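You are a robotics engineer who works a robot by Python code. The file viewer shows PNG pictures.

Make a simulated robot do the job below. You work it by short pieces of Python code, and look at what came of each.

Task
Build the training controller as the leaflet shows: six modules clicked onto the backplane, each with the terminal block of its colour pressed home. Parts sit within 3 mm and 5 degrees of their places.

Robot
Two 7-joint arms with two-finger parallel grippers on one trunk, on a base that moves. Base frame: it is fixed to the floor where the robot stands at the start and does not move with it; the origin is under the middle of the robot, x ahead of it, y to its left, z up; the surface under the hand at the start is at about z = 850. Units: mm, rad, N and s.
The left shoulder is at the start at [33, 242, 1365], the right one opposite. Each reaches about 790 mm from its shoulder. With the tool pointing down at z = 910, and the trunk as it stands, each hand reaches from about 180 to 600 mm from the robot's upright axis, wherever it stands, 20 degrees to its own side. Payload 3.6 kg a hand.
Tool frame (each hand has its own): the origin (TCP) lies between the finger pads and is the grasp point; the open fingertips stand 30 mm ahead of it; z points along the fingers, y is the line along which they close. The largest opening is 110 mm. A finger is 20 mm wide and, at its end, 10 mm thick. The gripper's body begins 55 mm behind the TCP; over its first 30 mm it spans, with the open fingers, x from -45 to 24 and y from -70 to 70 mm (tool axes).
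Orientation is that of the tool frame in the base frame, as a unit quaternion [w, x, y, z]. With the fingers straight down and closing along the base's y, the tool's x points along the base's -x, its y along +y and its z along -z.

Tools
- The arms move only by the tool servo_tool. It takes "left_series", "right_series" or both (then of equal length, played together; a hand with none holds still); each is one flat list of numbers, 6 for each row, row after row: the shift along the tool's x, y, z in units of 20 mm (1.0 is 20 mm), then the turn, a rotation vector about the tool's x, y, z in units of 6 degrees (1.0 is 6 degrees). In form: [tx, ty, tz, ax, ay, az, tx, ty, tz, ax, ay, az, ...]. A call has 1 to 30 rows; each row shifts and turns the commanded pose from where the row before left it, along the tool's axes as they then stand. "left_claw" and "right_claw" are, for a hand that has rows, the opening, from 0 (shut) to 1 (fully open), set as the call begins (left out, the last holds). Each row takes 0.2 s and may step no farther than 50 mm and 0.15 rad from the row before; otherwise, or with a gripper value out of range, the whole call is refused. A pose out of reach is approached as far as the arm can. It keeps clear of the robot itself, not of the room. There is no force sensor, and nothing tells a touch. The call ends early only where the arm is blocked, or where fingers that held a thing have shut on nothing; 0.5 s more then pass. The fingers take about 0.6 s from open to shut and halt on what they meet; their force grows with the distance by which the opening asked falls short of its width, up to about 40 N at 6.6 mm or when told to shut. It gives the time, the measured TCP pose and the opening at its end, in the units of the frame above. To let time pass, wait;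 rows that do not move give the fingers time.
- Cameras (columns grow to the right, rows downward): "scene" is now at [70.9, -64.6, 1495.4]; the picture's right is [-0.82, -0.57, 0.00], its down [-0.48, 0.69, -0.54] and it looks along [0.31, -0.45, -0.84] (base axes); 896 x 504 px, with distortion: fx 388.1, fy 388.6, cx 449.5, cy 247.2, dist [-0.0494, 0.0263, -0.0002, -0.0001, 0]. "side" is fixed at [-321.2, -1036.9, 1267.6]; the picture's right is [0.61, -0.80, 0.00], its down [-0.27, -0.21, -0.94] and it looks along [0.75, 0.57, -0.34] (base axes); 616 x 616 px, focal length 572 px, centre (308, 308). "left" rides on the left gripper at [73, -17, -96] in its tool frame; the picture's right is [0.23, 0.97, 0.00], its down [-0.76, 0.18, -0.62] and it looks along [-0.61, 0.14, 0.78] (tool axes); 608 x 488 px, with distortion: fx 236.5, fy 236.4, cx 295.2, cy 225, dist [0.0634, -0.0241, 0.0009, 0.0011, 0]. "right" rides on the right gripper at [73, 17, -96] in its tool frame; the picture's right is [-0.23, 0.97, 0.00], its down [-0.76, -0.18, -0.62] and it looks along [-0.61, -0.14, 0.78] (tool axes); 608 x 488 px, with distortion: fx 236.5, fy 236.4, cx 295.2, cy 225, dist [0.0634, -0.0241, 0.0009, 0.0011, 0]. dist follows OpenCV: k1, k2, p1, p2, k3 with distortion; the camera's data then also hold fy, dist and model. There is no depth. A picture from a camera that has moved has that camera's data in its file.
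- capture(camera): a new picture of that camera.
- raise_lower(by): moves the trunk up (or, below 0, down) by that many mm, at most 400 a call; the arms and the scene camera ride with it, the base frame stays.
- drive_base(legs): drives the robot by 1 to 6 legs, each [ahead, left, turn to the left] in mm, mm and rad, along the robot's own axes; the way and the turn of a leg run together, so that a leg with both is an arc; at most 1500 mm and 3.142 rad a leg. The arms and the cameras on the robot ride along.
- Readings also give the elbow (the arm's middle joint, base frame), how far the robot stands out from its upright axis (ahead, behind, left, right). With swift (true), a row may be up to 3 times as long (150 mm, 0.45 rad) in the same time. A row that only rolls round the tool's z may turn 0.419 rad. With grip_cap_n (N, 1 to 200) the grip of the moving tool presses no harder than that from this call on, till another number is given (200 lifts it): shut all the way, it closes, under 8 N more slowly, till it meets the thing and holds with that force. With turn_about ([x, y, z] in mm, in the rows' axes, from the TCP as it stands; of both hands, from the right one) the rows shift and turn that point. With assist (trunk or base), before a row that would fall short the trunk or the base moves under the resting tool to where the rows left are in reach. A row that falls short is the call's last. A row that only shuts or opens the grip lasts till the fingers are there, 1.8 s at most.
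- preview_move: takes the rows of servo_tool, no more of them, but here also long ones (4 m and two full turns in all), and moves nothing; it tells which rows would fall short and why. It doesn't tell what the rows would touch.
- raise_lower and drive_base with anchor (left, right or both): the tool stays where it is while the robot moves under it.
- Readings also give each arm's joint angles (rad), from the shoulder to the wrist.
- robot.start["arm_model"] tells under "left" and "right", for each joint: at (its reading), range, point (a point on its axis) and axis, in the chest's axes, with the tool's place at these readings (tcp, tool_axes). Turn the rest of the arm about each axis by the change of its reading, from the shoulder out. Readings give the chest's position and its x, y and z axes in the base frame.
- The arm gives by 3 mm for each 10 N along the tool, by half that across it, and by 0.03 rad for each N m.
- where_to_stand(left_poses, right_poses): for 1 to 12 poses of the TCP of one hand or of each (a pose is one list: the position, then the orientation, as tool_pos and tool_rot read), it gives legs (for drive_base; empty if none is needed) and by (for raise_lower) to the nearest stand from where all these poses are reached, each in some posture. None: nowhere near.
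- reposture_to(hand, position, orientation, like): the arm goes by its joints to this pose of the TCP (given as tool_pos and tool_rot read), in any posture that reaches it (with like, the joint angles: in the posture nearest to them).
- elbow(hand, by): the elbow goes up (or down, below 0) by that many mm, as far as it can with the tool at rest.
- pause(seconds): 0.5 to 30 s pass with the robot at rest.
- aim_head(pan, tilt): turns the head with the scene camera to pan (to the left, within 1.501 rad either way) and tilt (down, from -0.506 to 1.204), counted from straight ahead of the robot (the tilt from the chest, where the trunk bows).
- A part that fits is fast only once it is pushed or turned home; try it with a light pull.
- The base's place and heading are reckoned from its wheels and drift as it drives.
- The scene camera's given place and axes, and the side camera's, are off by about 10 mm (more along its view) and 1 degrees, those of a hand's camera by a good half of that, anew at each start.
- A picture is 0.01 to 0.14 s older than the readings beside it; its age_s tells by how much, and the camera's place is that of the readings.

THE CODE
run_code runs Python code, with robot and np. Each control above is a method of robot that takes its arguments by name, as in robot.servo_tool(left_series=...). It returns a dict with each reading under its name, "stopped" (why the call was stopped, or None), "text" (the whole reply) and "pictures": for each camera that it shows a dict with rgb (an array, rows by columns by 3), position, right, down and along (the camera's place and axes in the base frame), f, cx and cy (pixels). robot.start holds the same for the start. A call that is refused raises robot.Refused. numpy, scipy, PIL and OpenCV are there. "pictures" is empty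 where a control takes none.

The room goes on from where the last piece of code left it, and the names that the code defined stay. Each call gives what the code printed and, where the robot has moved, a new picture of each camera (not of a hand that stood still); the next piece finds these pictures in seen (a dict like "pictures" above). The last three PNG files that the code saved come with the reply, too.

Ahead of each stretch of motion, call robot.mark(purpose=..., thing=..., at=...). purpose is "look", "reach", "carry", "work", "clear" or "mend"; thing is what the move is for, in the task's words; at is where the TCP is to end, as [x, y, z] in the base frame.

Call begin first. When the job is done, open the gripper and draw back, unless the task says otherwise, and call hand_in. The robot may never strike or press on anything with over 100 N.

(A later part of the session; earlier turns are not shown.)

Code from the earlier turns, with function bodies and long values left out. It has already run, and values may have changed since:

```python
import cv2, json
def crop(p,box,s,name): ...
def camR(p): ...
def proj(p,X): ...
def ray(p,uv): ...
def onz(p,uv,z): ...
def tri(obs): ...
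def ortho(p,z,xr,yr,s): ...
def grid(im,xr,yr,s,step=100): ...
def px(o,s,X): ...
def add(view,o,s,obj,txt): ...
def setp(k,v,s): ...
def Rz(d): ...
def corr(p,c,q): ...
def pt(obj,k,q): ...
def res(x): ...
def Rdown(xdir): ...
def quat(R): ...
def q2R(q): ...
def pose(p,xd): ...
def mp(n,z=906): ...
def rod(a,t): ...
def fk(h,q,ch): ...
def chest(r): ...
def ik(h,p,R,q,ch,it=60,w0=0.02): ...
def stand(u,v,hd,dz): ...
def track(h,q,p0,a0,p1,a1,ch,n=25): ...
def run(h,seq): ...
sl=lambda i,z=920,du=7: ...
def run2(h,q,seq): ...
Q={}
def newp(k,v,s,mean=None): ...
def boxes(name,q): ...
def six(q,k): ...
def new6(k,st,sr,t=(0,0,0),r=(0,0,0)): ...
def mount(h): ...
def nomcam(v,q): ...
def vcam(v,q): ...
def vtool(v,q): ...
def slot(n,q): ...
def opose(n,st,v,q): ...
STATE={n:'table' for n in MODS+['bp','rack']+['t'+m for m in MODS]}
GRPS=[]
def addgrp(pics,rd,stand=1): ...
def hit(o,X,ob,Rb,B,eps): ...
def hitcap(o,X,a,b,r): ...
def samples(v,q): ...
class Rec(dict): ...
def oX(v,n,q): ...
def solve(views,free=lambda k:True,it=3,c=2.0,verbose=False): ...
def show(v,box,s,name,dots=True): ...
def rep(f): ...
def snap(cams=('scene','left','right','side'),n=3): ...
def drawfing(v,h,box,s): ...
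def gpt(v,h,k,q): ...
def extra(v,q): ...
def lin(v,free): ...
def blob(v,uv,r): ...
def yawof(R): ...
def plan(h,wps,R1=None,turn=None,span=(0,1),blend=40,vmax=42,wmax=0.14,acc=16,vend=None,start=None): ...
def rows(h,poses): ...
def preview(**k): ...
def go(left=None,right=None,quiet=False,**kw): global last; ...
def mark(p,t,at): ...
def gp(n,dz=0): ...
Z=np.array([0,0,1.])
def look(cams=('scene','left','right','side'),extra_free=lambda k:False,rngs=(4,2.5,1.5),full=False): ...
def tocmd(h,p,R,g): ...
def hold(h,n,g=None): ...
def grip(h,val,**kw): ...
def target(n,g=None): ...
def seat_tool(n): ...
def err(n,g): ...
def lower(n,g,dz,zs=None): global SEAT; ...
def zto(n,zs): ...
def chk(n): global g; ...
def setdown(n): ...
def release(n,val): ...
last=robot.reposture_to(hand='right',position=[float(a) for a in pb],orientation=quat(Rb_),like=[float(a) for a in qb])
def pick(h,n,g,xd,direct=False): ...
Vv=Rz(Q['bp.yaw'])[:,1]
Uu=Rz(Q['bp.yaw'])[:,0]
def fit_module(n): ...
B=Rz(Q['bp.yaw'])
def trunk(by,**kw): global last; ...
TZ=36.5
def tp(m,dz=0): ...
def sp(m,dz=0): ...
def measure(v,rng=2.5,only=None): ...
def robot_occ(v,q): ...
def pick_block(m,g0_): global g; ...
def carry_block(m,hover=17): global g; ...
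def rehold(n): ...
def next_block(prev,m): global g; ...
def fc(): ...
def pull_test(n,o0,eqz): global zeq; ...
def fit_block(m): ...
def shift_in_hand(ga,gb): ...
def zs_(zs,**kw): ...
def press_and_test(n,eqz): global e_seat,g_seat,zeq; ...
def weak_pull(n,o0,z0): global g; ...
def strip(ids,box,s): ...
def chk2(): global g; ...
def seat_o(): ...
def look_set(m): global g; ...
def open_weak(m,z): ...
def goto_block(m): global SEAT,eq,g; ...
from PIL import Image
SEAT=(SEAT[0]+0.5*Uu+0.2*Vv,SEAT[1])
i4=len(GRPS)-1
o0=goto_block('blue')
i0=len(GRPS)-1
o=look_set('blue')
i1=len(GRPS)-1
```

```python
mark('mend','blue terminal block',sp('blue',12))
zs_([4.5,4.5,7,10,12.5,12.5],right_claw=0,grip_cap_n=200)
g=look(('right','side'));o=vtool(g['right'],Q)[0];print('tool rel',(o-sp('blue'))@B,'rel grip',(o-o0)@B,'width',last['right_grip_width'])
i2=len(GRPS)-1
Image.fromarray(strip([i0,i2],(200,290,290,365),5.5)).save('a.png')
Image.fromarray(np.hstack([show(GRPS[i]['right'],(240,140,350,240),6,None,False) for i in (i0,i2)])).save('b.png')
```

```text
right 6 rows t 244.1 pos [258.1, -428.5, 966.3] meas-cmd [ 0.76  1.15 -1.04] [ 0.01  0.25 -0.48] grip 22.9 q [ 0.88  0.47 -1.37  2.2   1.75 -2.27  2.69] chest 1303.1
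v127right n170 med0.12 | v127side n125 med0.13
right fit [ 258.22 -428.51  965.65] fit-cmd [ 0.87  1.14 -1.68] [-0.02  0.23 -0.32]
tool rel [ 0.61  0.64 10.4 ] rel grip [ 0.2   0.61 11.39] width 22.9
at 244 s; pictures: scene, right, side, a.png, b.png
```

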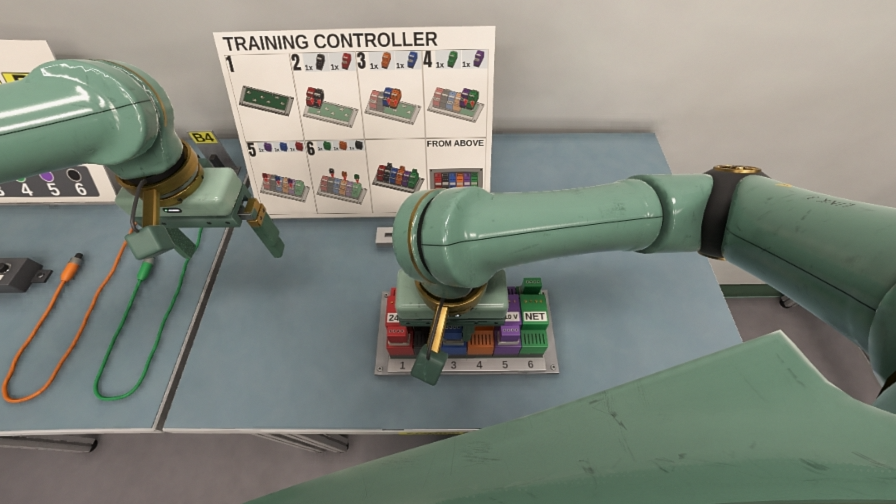

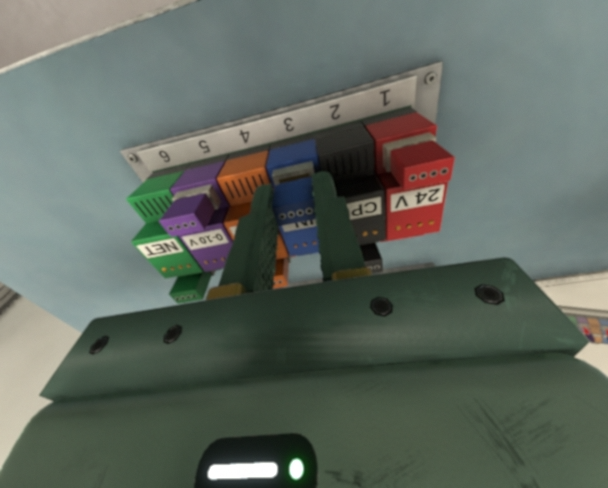

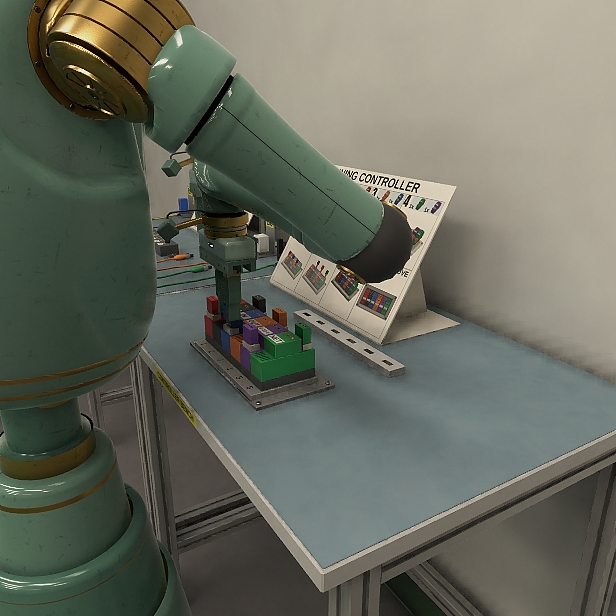

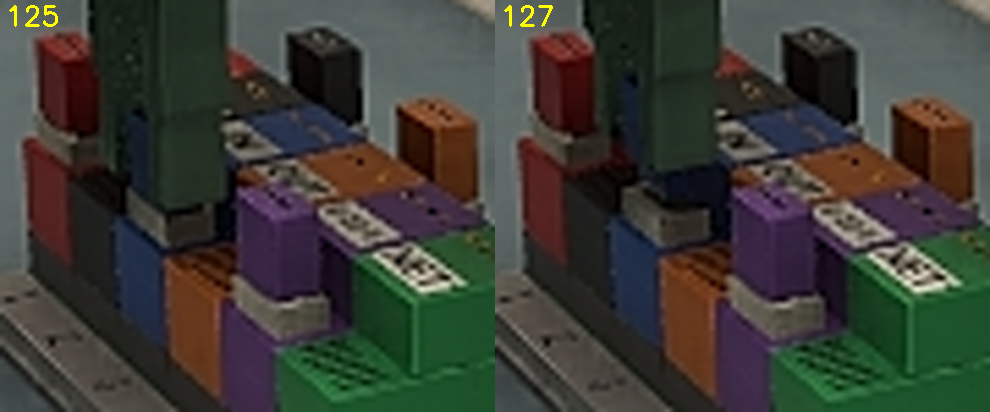

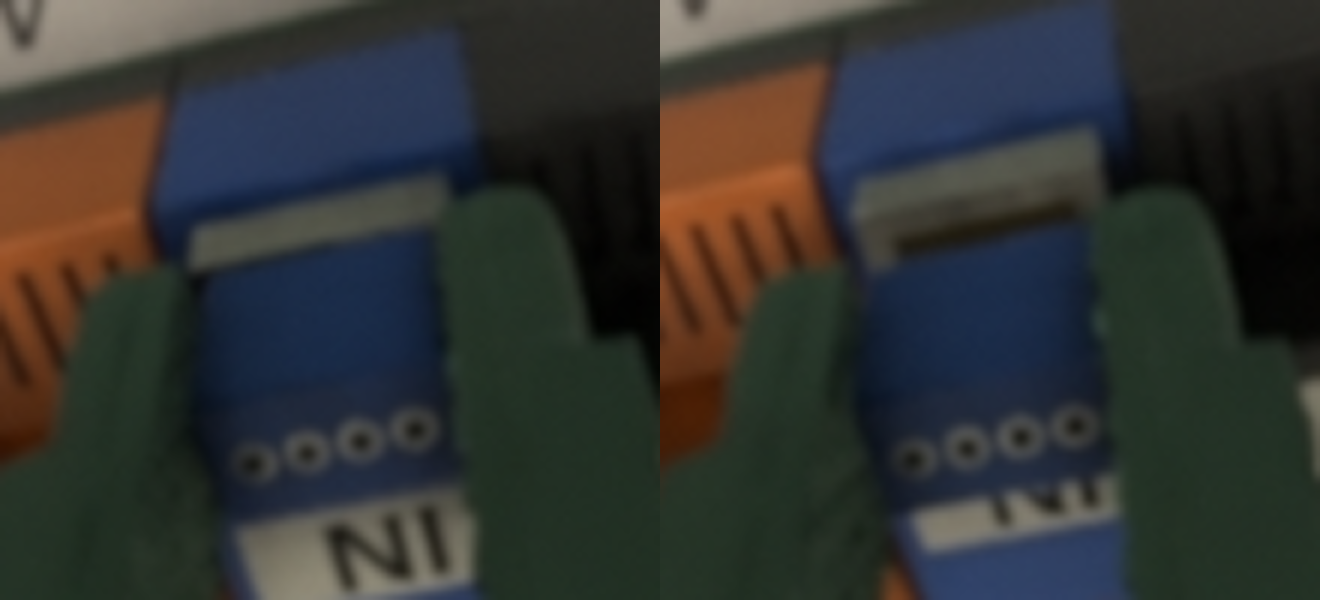

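```python
SEAT=(SEAT[0]-0.3*Vv-0.1*Uu,SEAT[1])
mark('work','blue terminal block',sp('blue'))
zs_([10,7.5,5,2,-1,-4,-6.5,-8.5,-8.5,-8.5,-5,-3,-3])
g=look(('right','side'));o=vtool(g['right'],Q)[0];print('tool rel',(o-sp('blue'))@B,'rel grip',(o-o0)@B,'width',last['right_grip_width'])
i3=len(GRPS)-1
Image.fromarray(strip([i0,i3],(200,290,290,365),5.5)).save('a.png')
Image.fromarray(np.hstack([show(GRPS[i]['right'],(240,140,350,240),6,None,False) for i in (i0,i3)])).save('b.png')
```

```text
right 13 rows t 246.8 pos [258.4, -429.4, 955.5] meas-cmd [1.26 0.5  3.66] [-0.1   0.27 -0.48] grip 22.9 q [ 0.83  0.47 -1.35  2.18  1.7  -2.26  2.65] chest 1304.1
v128right n181 med0.13 | v128side n122 med0.13
right fit [ 257.7  -428.89  954.78] fit-cmd [0.56 1.   2.94] [ 0.    0.25 -0.34]
tool rel [ 0.28  0.1  -0.48] rel grip [-0.13  0.07  0.52] width 22.9
at 247 s; pictures: scene, right, side, a.png, b.png
```

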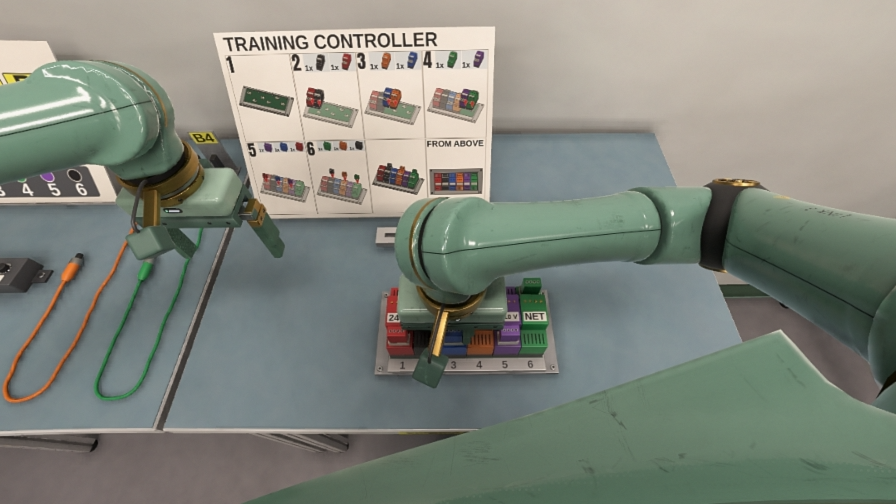

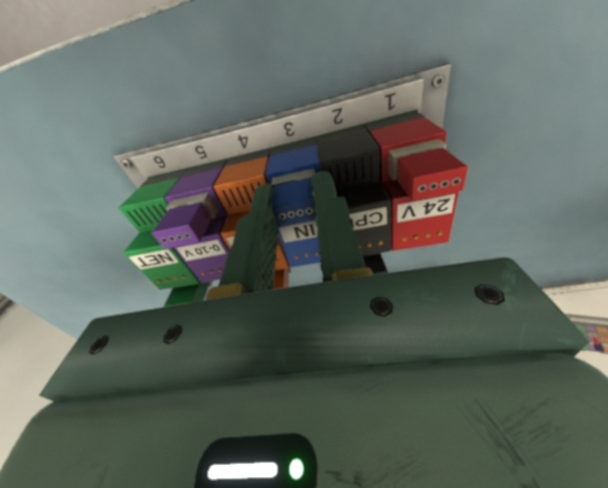

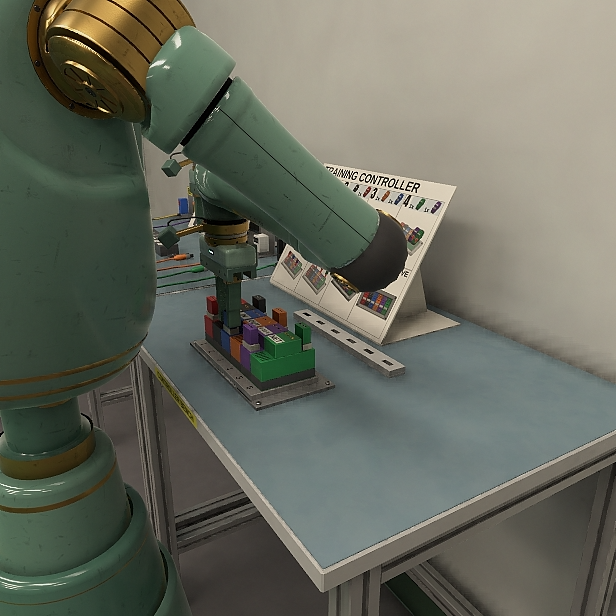

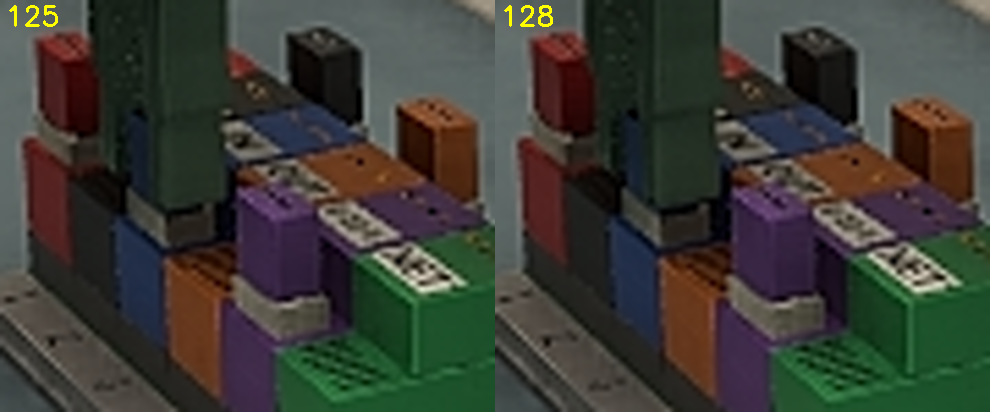

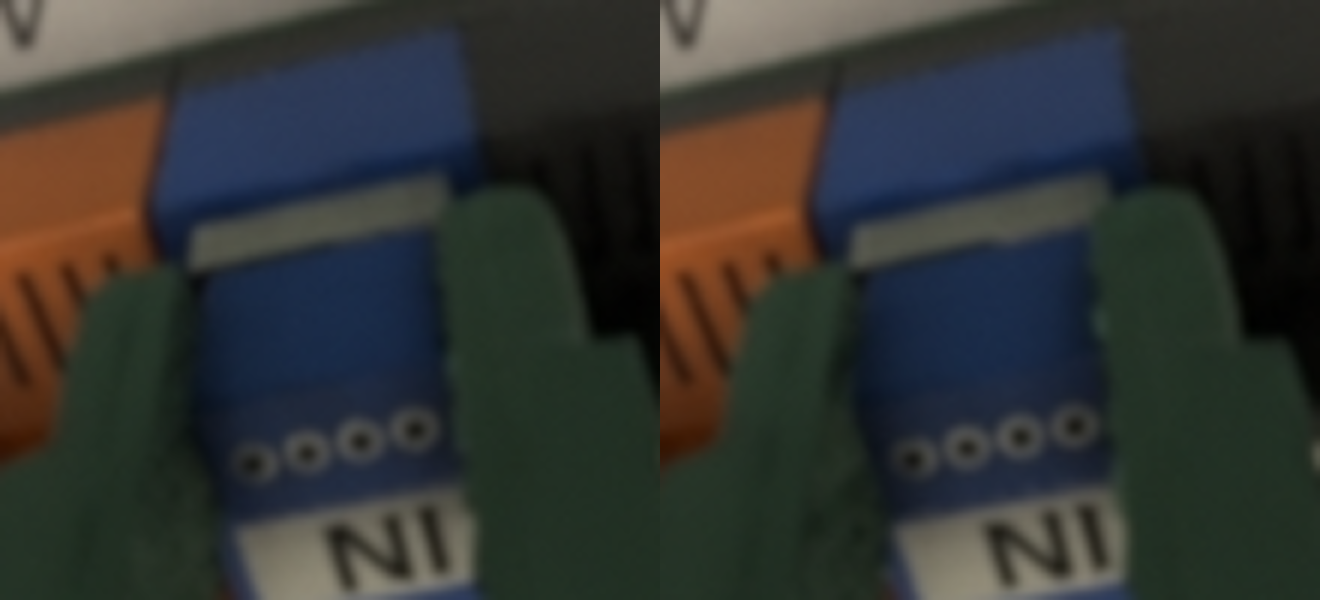

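```python
mark('work','blue terminal block',sp('blue',5))
o0=o.copy()
zs_([-2]*4+[-1,0,1,2,3,4,4.5,4.5,4.5],grip_cap_n=1)
o=look_set('blue');print('tool moved',(o-o0)@B,'width',last['right_grip_width'])
i4=len(GRPS)-1
Image.fromarray(strip([i3,i4],(200,290,290,365),5.5)).save('a.png')
Image.fromarray(np.hstack([show(GRPS[i]['right'],(240,140,350,240),6,None,False) for i in (i3,i4)])).save('b.png')
```

```text
right 13 rows t 249.5 pos [256.4, -429.4, 958.4] meas-cmd [-0.74  0.5  -0.94] [-0.05 -0.09 -0.37] grip 23.7 q [ 0.84  0.47 -1.36  2.19  1.71 -2.27  2.67] chest 1304.3
v129right n182 med0.14 | v129side n130 med0.13
right fit [ 256.89 -428.66  957.92] fit-cmd [-0.25  1.23 -1.42] [-0.11 -0.19 -0.3 ]
   x_blue129 [0.07 0.08 0.51]
   x_tblue129 [1.18 0.33 5.88]
tool moved [-0.84 -0.08  3.15] width 23.7
at 250 s; pictures: scene, right, side, a.png, b.png
```

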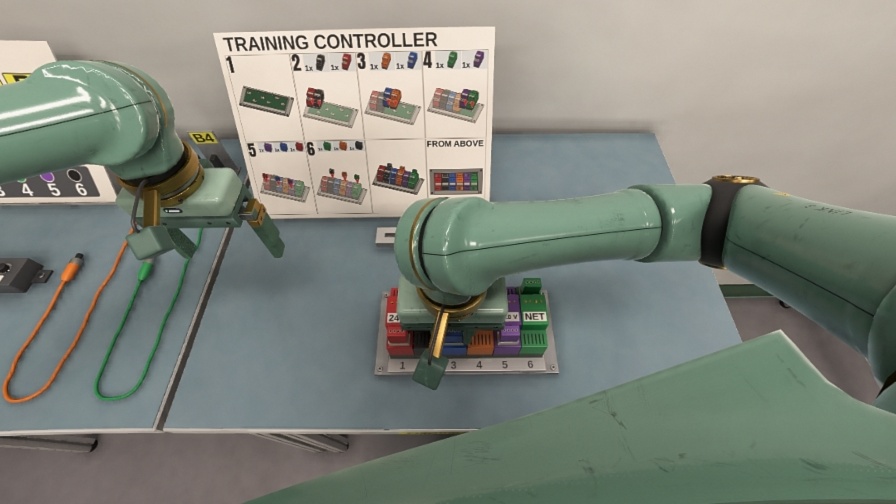

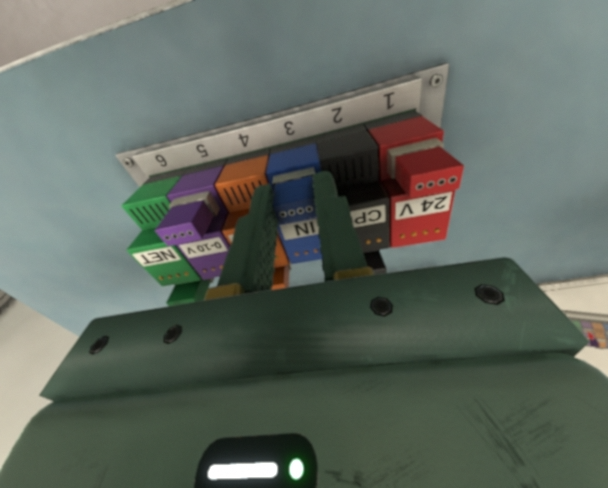

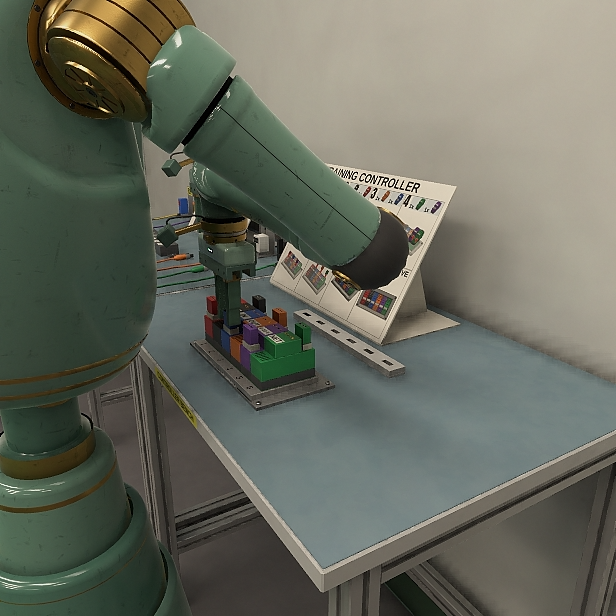

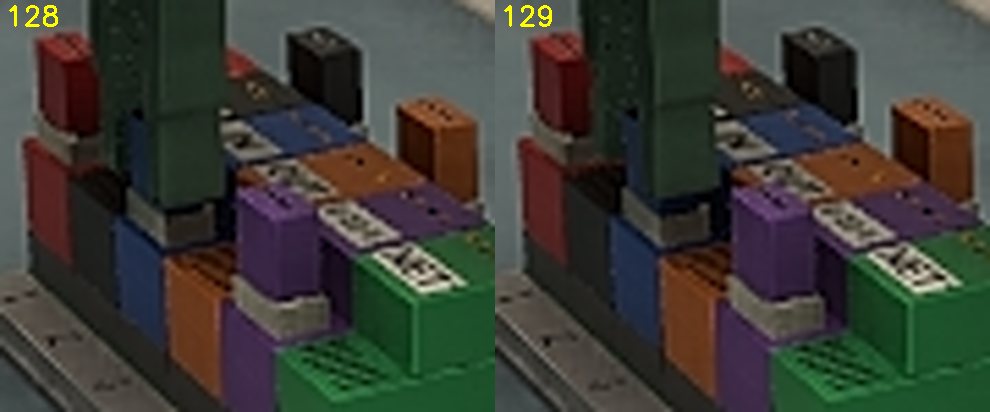

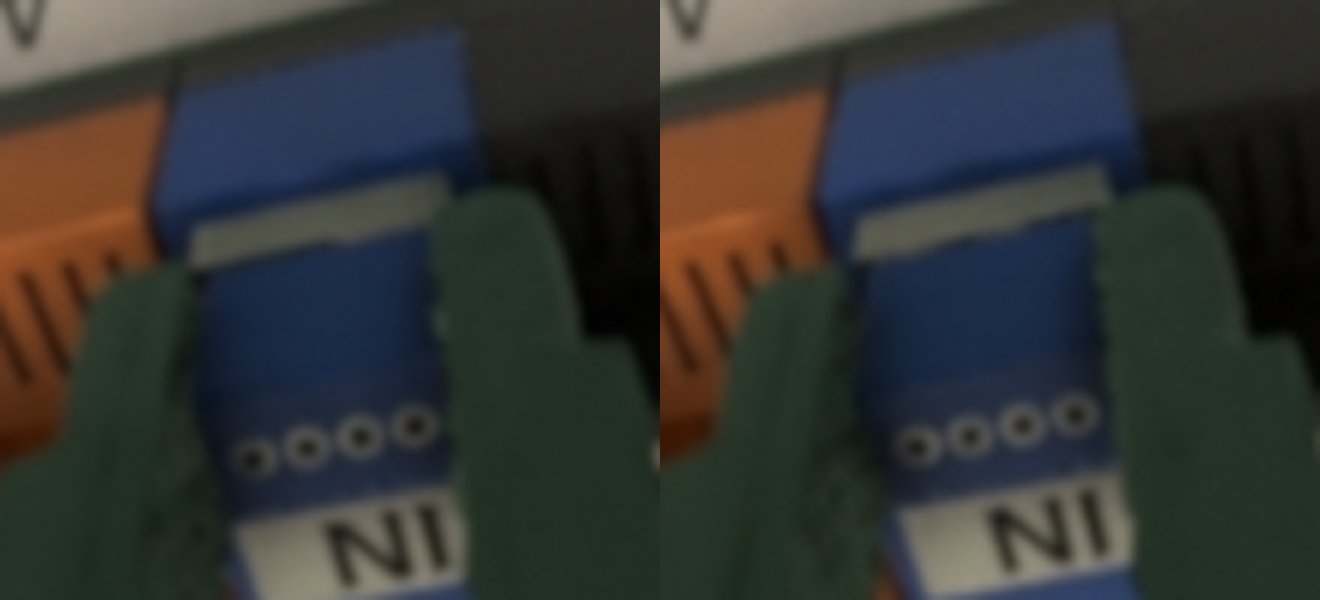

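```python
open_weak('blue',3.5)
o0=goto_block('purple');i0=len(GRPS)-1
zs_([1,2,3,4,4.5,4.5,4.5])
o=look_set('purple');print('tool moved',(o-o0)@B,'width',last['right_grip_width'])
i1=len(GRPS)-1
Image.fromarray(strip([i0,i1],(215,300,305,380),5.5)).save('a.png')
Image.fromarray(np.hstack([show(GRPS[i]['right'],(240,140,350,240),6,None,False) for i in (i0,i1)])).save('b.png')
```

```text
right 2 rows t 250.2 pos [257.8, -428.8, 957.9] meas-cmd [ 0.66  1.1  -0.44] [-0.05 -0.09 -0.37] grip 39.7 q [ 0.84  0.47 -1.36  2.19  1.71 -2.27  2.67] chest 1304.3
right 8 rows t 251.9 pos [231.3, -496.0, 974.8] meas-cmd [ 1.21  1.08 -1.96] [-0.09  0.13 -0.34] grip 39.7 q [ 0.81  0.72 -1.3   2.4   1.73 -2.24  2.61] chest 1304.3
v130scene n63 med0.14 | v130left n57 med0.09 | v130right n202 med0.14 | v130side n119 med0.12
left fit [ 448.32 -197.51 1022.49] fit-cmd [ 0.42 -0.24 -0.38] [ 0.01  0.12 -0.08]
right fit [ 230.7  -496.48  975.23] fit-cmd [ 0.61  0.6  -1.53] [-0.1   0.09 -0.26]
over block [-0.18 -0.07 20.07]
right 5 rows t 253.0 pos [231.3, -495.5, 955.2] meas-cmd [ 1.02  1.59 -1.48] [-0.3   0.24 -0.49] grip 39.7 q [ 0.74  0.71 -1.3   2.36  1.64 -2.2   2.54] chest 1304.3
v131right n208 med0.13 | v131side n110 med0.11
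right fit [ 230.71 -495.03  955.39] fit-cmd [ 0.43  2.06 -1.29] [-0.21  0.12 -0.49]
at block [-0.7   1.29  0.23]
right 1 rows t 254.2 pos [229.5, -497.2, 956.7] meas-cmd [-0.3   1.09  0.02] [ 0.17 -0.31 -0.13] grip 24.0 q [ 0.74  0.73 -1.29  2.37  1.62 -2.19  2.52] chest 1304.3
right 1 rows t 254.5 pos [229.4, -497.0, 956.6] meas-cmd [-0.4   1.29 -0.08] [ 0.22 -0.09 -0.24] grip 24.0 q [ 0.74  0.72 -1.29  2.37  1.62 -2.19  2.52] chest 1304.3
v132right n211 med0.15 | v132side n114 med0.11
right fit [ 230.06 -496.75  955.82] fit-cmd [ 0.26  1.54 -0.86] [ 0.17 -0.22 -0.05]
   x_purple132 [0.02 0.12 0.26]
   x_tpurple132 [ 0.68 -0.03  7.29]
gripped [-0.67 -0.55  0.67] width 24.0
right 7 rows t 256.0 pos [229.5, -496.1, 959.8] meas-cmd [-0.3   2.19 -1.38] [ 0.22 -0.09 -0.24] grip 24.0 q [ 0.75  0.73 -1.3   2.38  1.64 -2.19  2.54] chest 1304.3
v133right n213 med0.13 | v133side n113 med0.12
right fit [ 229.72 -496.76  960.05] fit-cmd [-0.08  1.53 -1.14] [ 0.17 -0.24 -0.07]
   x_purple133 [ 0.12  0.5  -0.17]
   x_tpurple133 [ 0.36  0.49 -2.65]
tool moved [-0.32 -0.13  4.22] width 24.0
at 256 s; pictures: scene, right, side, a.png, b.png
```

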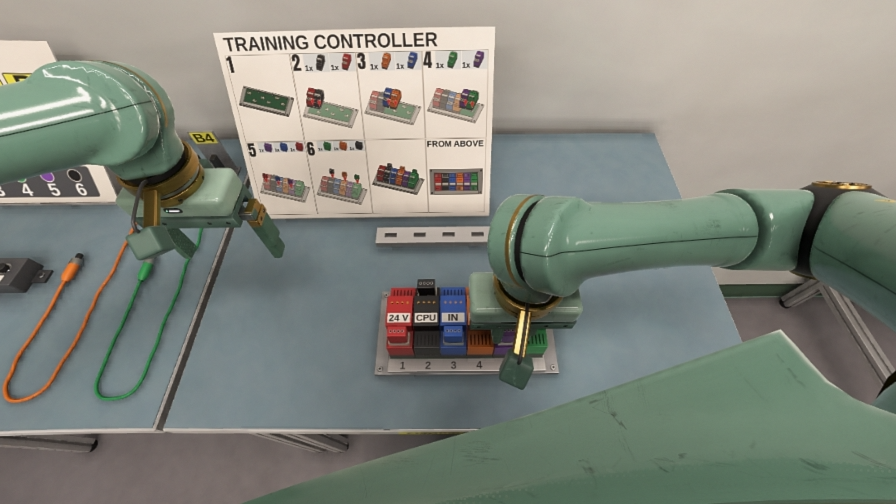

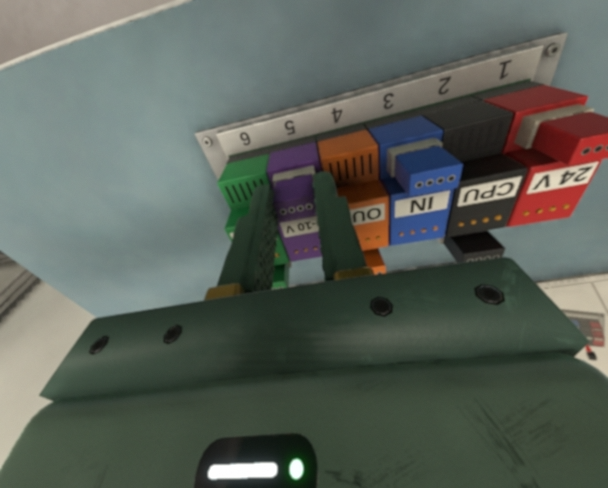

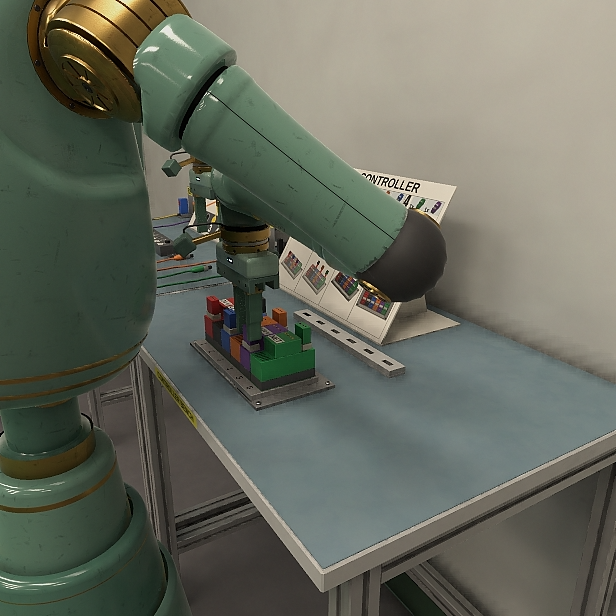

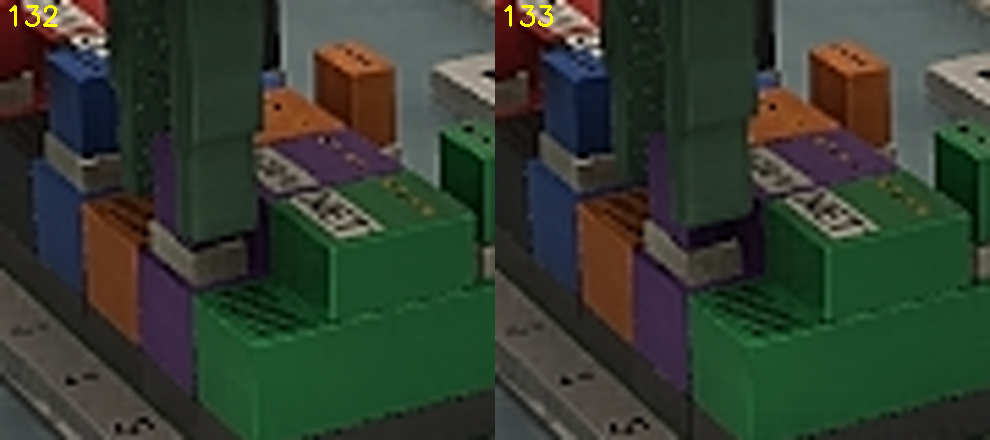

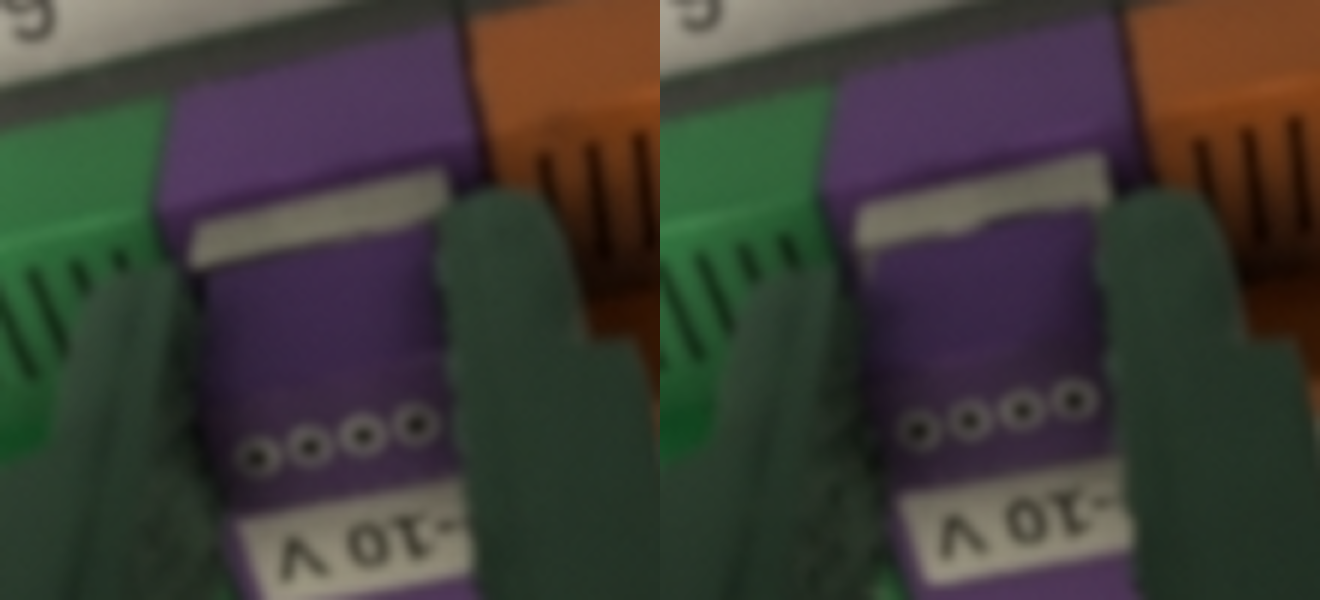

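```python
ims=[robot.capture(camera='side')['pictures']['side']['rgb'] for _ in range(3)]
def cz(a,box,s): return cv2.resize(np.ascontiguousarray(a[box[1]:box[3],box[0]:box[2]]),None,fx=s,fy=s,interpolation=cv2.INTER_CUBIC)
bx=(225,335,270,392)
top=np.hstack([show(GRPS[i]['side'],bx,9,None,False) for i in (130,132,133)])
bot=np.hstack([cz(a,bx,9) for a in ims])
print(top.shape,bot.shape)
Image.fromarray(np.clip(np.vstack([top,bot])*1.6,0,255).astype(np.uint8)).save('a.png')
Image.fromarray(np.hstack([show(GRPS[i]['right'],(215,120,365,200),4.5,None,False) for i in (132,133)])).save('b.png')
for k in ('x_purple132','x_purple133'): print(k,six(Q,k))
print(STATE)
```

```text
(513, 1215, 3) (513, 1215, 3)
x_purple132 (array([0.02, 0.12, 0.26]), array([[ 1.  , -0.01,  0.  ],
       [ 0.01,  1.  , -0.01],
       [-0.  ,  0.01,  1.  ]]))
x_purple133 (array([ 0.12,  0.5 , -0.17]), array([[ 1., -0.,  0.],
       [ 0.,  1.,  0.],
       [-0.,  0.,  1.]]))
{'red': ('set', 's_red'), 'black': ('set', 's_black'), 'blue': ('set', 's_blue'), 'orange': ('set', 's_orange'), 'purple': ('set', 's_purple'), 'green': ('set', 's_green'), 'bp': 'table', 'rack': 'table', 'tred': ('set', 's_tred'), 'tblack': ('set', 's_tblack'), 'tblue': ('set', 's_tblue'), 'torange': ('set', 's_torange'), 'tpurple': ('set', 's_tpurple'), 'tgreen': ('set', 's_tgreen')}
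at 256 s; pictures: a.png, b.png
```

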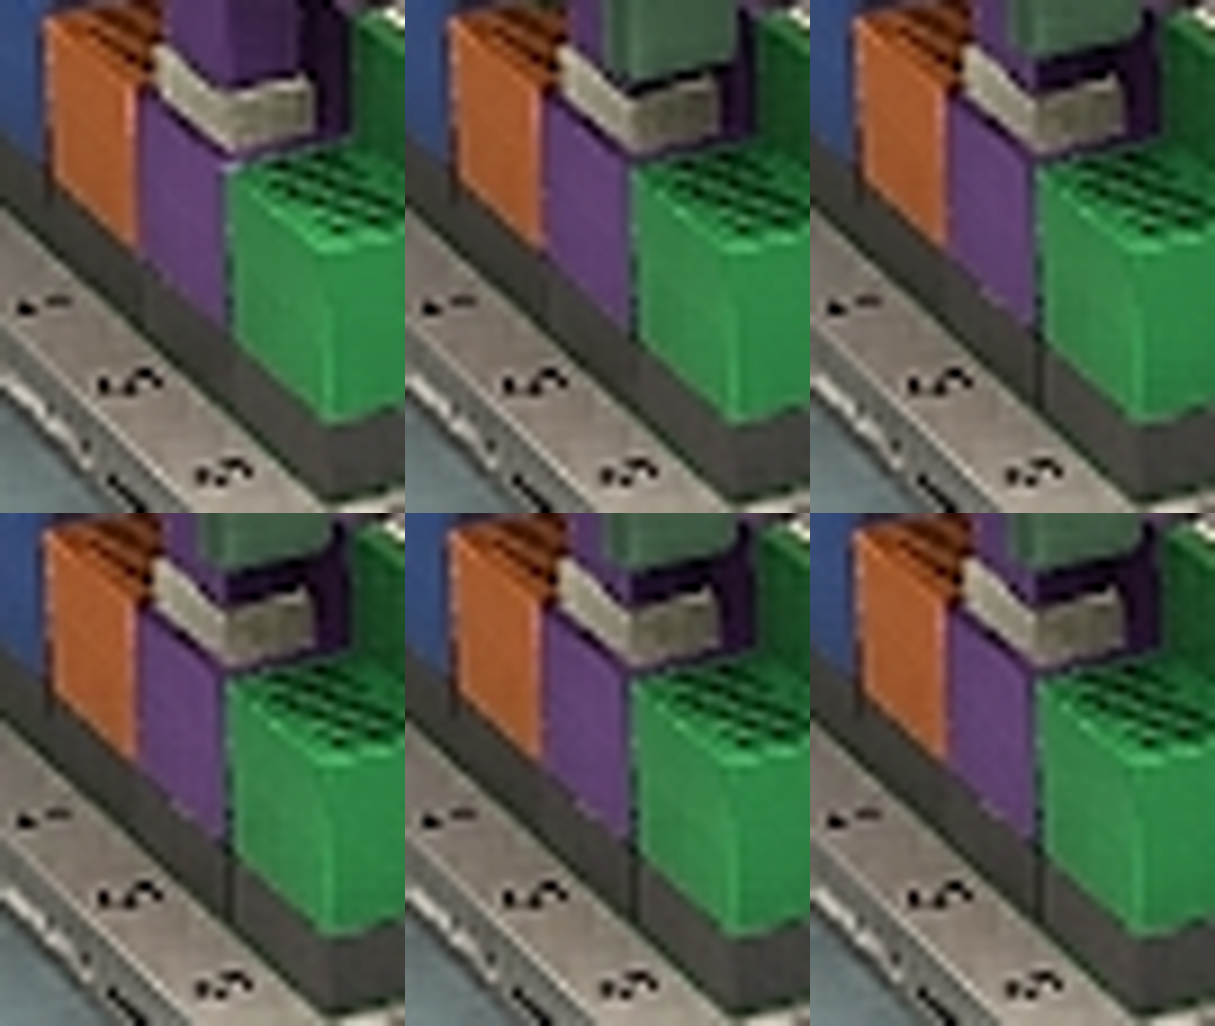

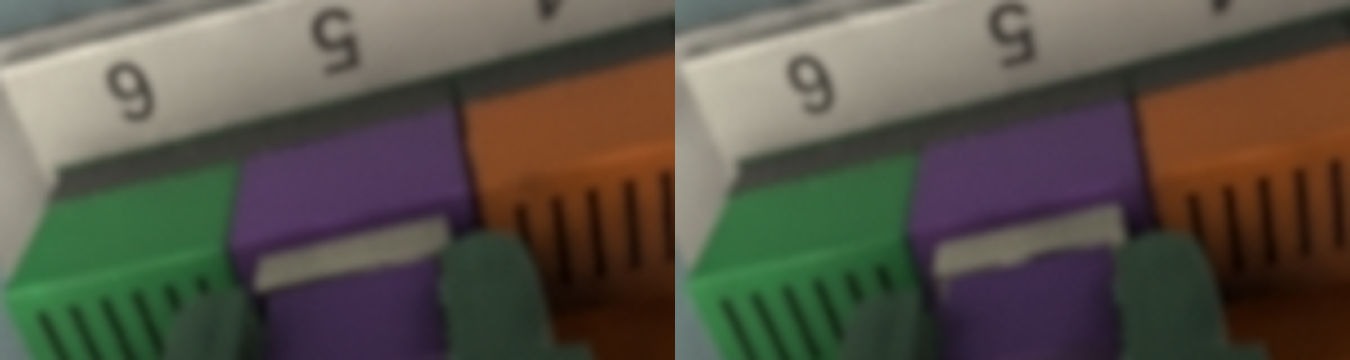

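```python
def rect(v,O,a,b,na,nb,s):
    A,Bb=np.meshgrid(np.arange(na*s)/s,np.arange(nb*s)/s)
    X=O+A[...,None]*a+Bb[...,None]*b;uv=proj(vcam(v,Q),X).astype(np.float32)
    return cv2.remap(np.asarray(v['pic'].get('avg',v['pic']['rgb']),np.float32),uv[...,0],uv[...,1],cv2.INTER_CUBIC)
c=slot('purple',Q)[0];Rb=Rz(Q['bp.yaw']);uu,vv=Rb[:,0],Rb[:,1]
out=[]
for cam in ('right','side'):
    r=[rect(GRPS[i][cam],c-44.7*uu+50*vv+55*Z,-vv,-Z,100,62,5) for i in (131,132,133)]
    r=[x*r[0].mean()/x.mean() for x in r]
    out.append(np.hstack(r)*1.6)
    out.append(np.hstack([128+0*r[0],128+3*(r[1]-r[0]),128+3*(r[2]-r[1])]))
Image.fromarray(np.clip(np.vstack(out),0,255).astype(np.uint8)).save('a.png')
```

```text
at 256 s; pictures: a.png
```

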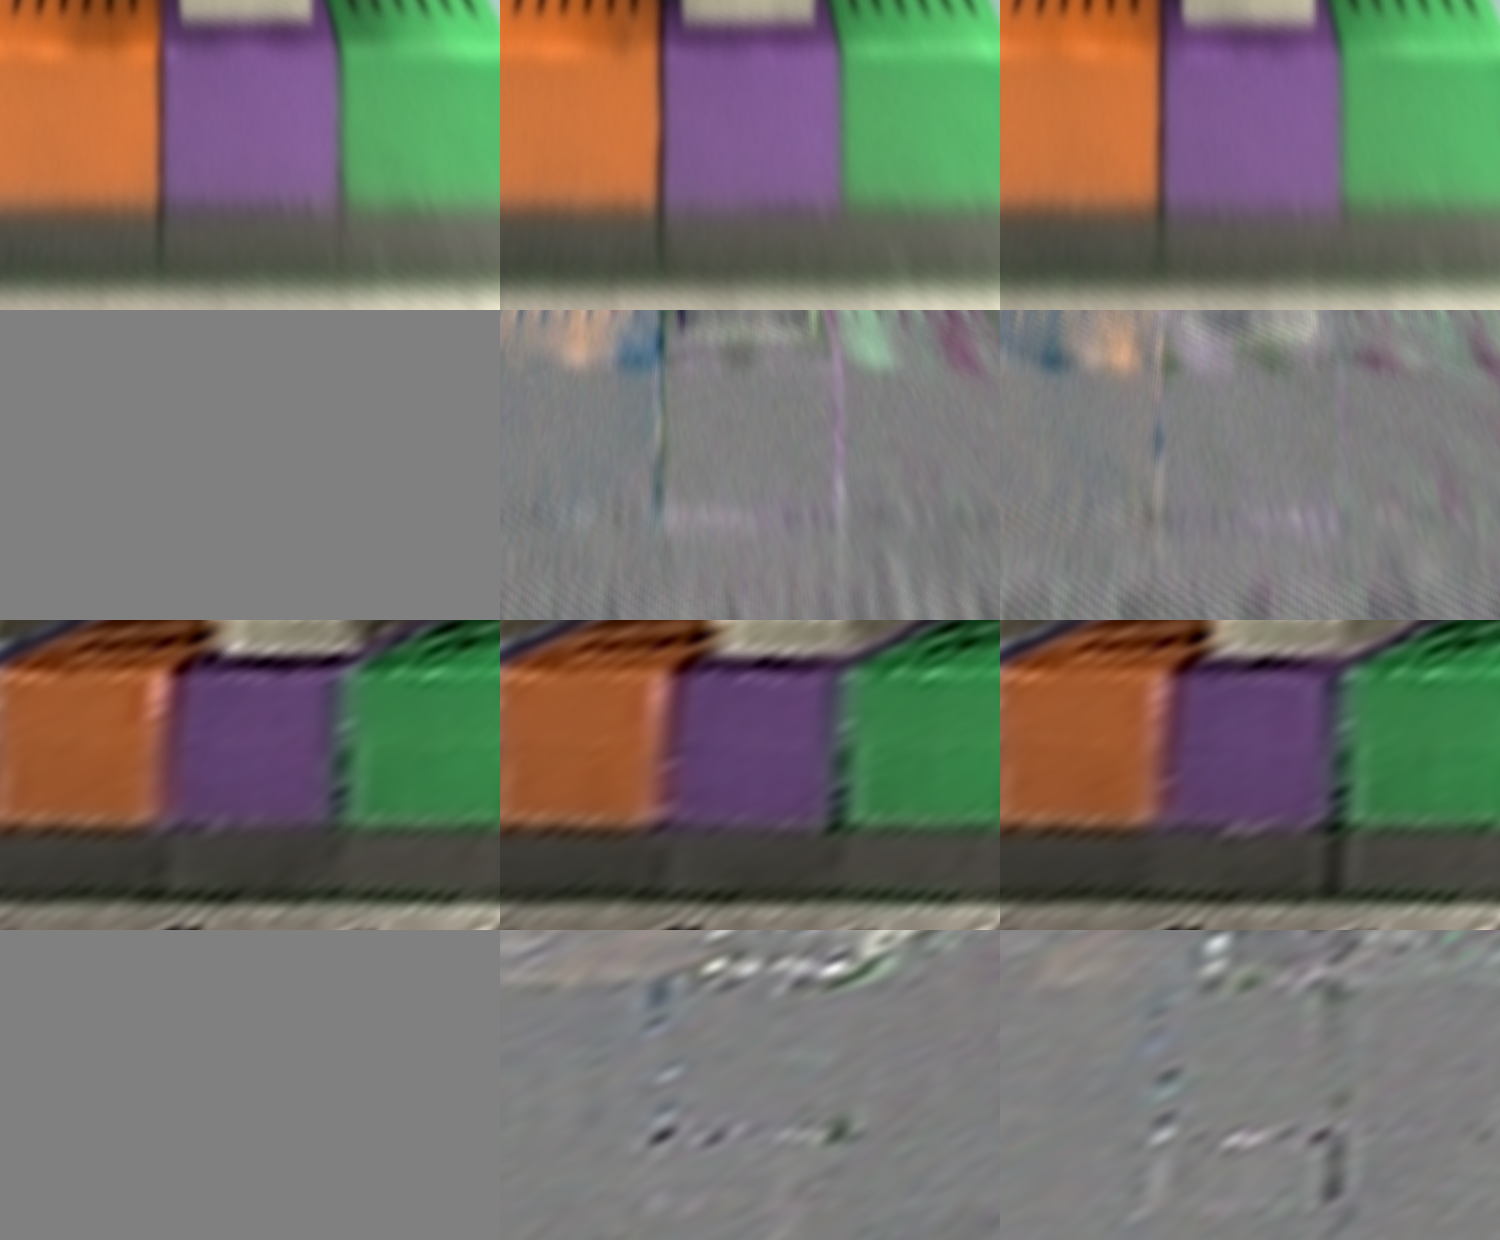

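```python
def difrow(m,ids,cam='side'):
    c=slot(m,Q)[0]
    r=[rect(GRPS[i][cam],c-44.7*uu+30*vv+55*Z,-vv,-Z,60,62,4) for i in ids]
    r=[x*r[0][60:].mean()/x[60:].mean() for x in r]
    o_=[r[0]*1.6]+[128+3*(b-a) for a,b in zip(r,r[1:])]
    o_=[np.ascontiguousarray(np.clip(x,0,255).astype(np.uint8)) for x in o_]
    for x,i in zip(o_,ids): cv2.putText(x,str(i),(5,235),0,0.7,(255,255,0),2)
    return np.hstack(o_)
for i in range(100,134):
    if 'right' in GRPS[i]: print(i,(vtool(GRPS[i]['right'],Q)[0]@B).round(1),list(GRPS[i]))
Image.fromarray(np.vstack([difrow('red',[117,118,119,121,122,123]),difrow('blue',[124,125,126,128,129,130]),difrow('purple',[128,129,130,131,132,133])])).save('a.png')
```

```text
100 [ 467.6 -340.   956.1] ['right', 'side']
101 [ 468.8 -339.8  958.8] ['right', 'side']
102 [ 468.8 -339.9  967. ] ['right', 'side']
103 [ 468.3 -340.7  954.6] ['right', 'side']
104 [ 466.2 -340.   958.1] ['right', 'side']
105 [ 465.9 -340.4  967.4] ['right', 'side']
106 [ 469.3 -340.9  966.6] ['right', 'side']
107 [ 468.4 -340.7  954.5] ['right', 'side']
108 [ 468.1 -340.7  952.7] ['right', 'side']
109 [ 468.2 -340.7  956.4] ['right', 'side']
110 [ 604.1 -199.7  925.7] ['scene', 'left', 'right', 'side']
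111 [ 604.3 -197.5  899.4] ['right']
112 [ 469.3 -267.6  974.3] ['scene', 'left', 'right', 'side']
113 [ 470.  -268.3  966.6] ['right', 'side']
114 [ 469.  -268.3  955.8] ['right', 'side']
115 [ 468.5 -268.2  957.2] ['right', 'side']
116 [ 396.  -231.7  975.8] ['scene', 'left', 'right', 'side']
117 [ 397.3 -232.7  956.5] ['right', 'side']
118 [ 397.1 -232.4  956.4] ['right', 'side']
119 [ 396.9 -232.4  962.1] ['right', 'side']
120 [ 396.2 -232.8  968.9] ['right', 'side']
121 [ 397.1 -232.4  955.7] ['right', 'side']
122 [ 397.9 -232.4  958.8] ['right', 'side']
123 [ 395.9 -305.3  977.3] ['scene', 'left', 'right', 'side']
124 [ 397.2 -304.4  955. ] ['right', 'side']
125 [ 397.  -304.7  954.3] ['right', 'side']
126 [ 397.2 -304.2  958.5] ['right', 'side']
127 [ 397.3 -304.1  965.7] ['right', 'side']
128 [ 396.9 -304.7  954.8] ['right', 'side']
129 [ 396.1 -304.7  957.9] ['right', 'side']
130 [ 396.6 -377.4  975.2] ['scene', 'left', 'right', 'side']
131 [ 396.  -376.1  955.4] ['right', 'side']
132 [ 396.1 -377.9  955.8] ['right', 'side']
133 [ 395.7 -378.1  960. ] ['right', 'side']
at 256 s; pictures: a.png
```

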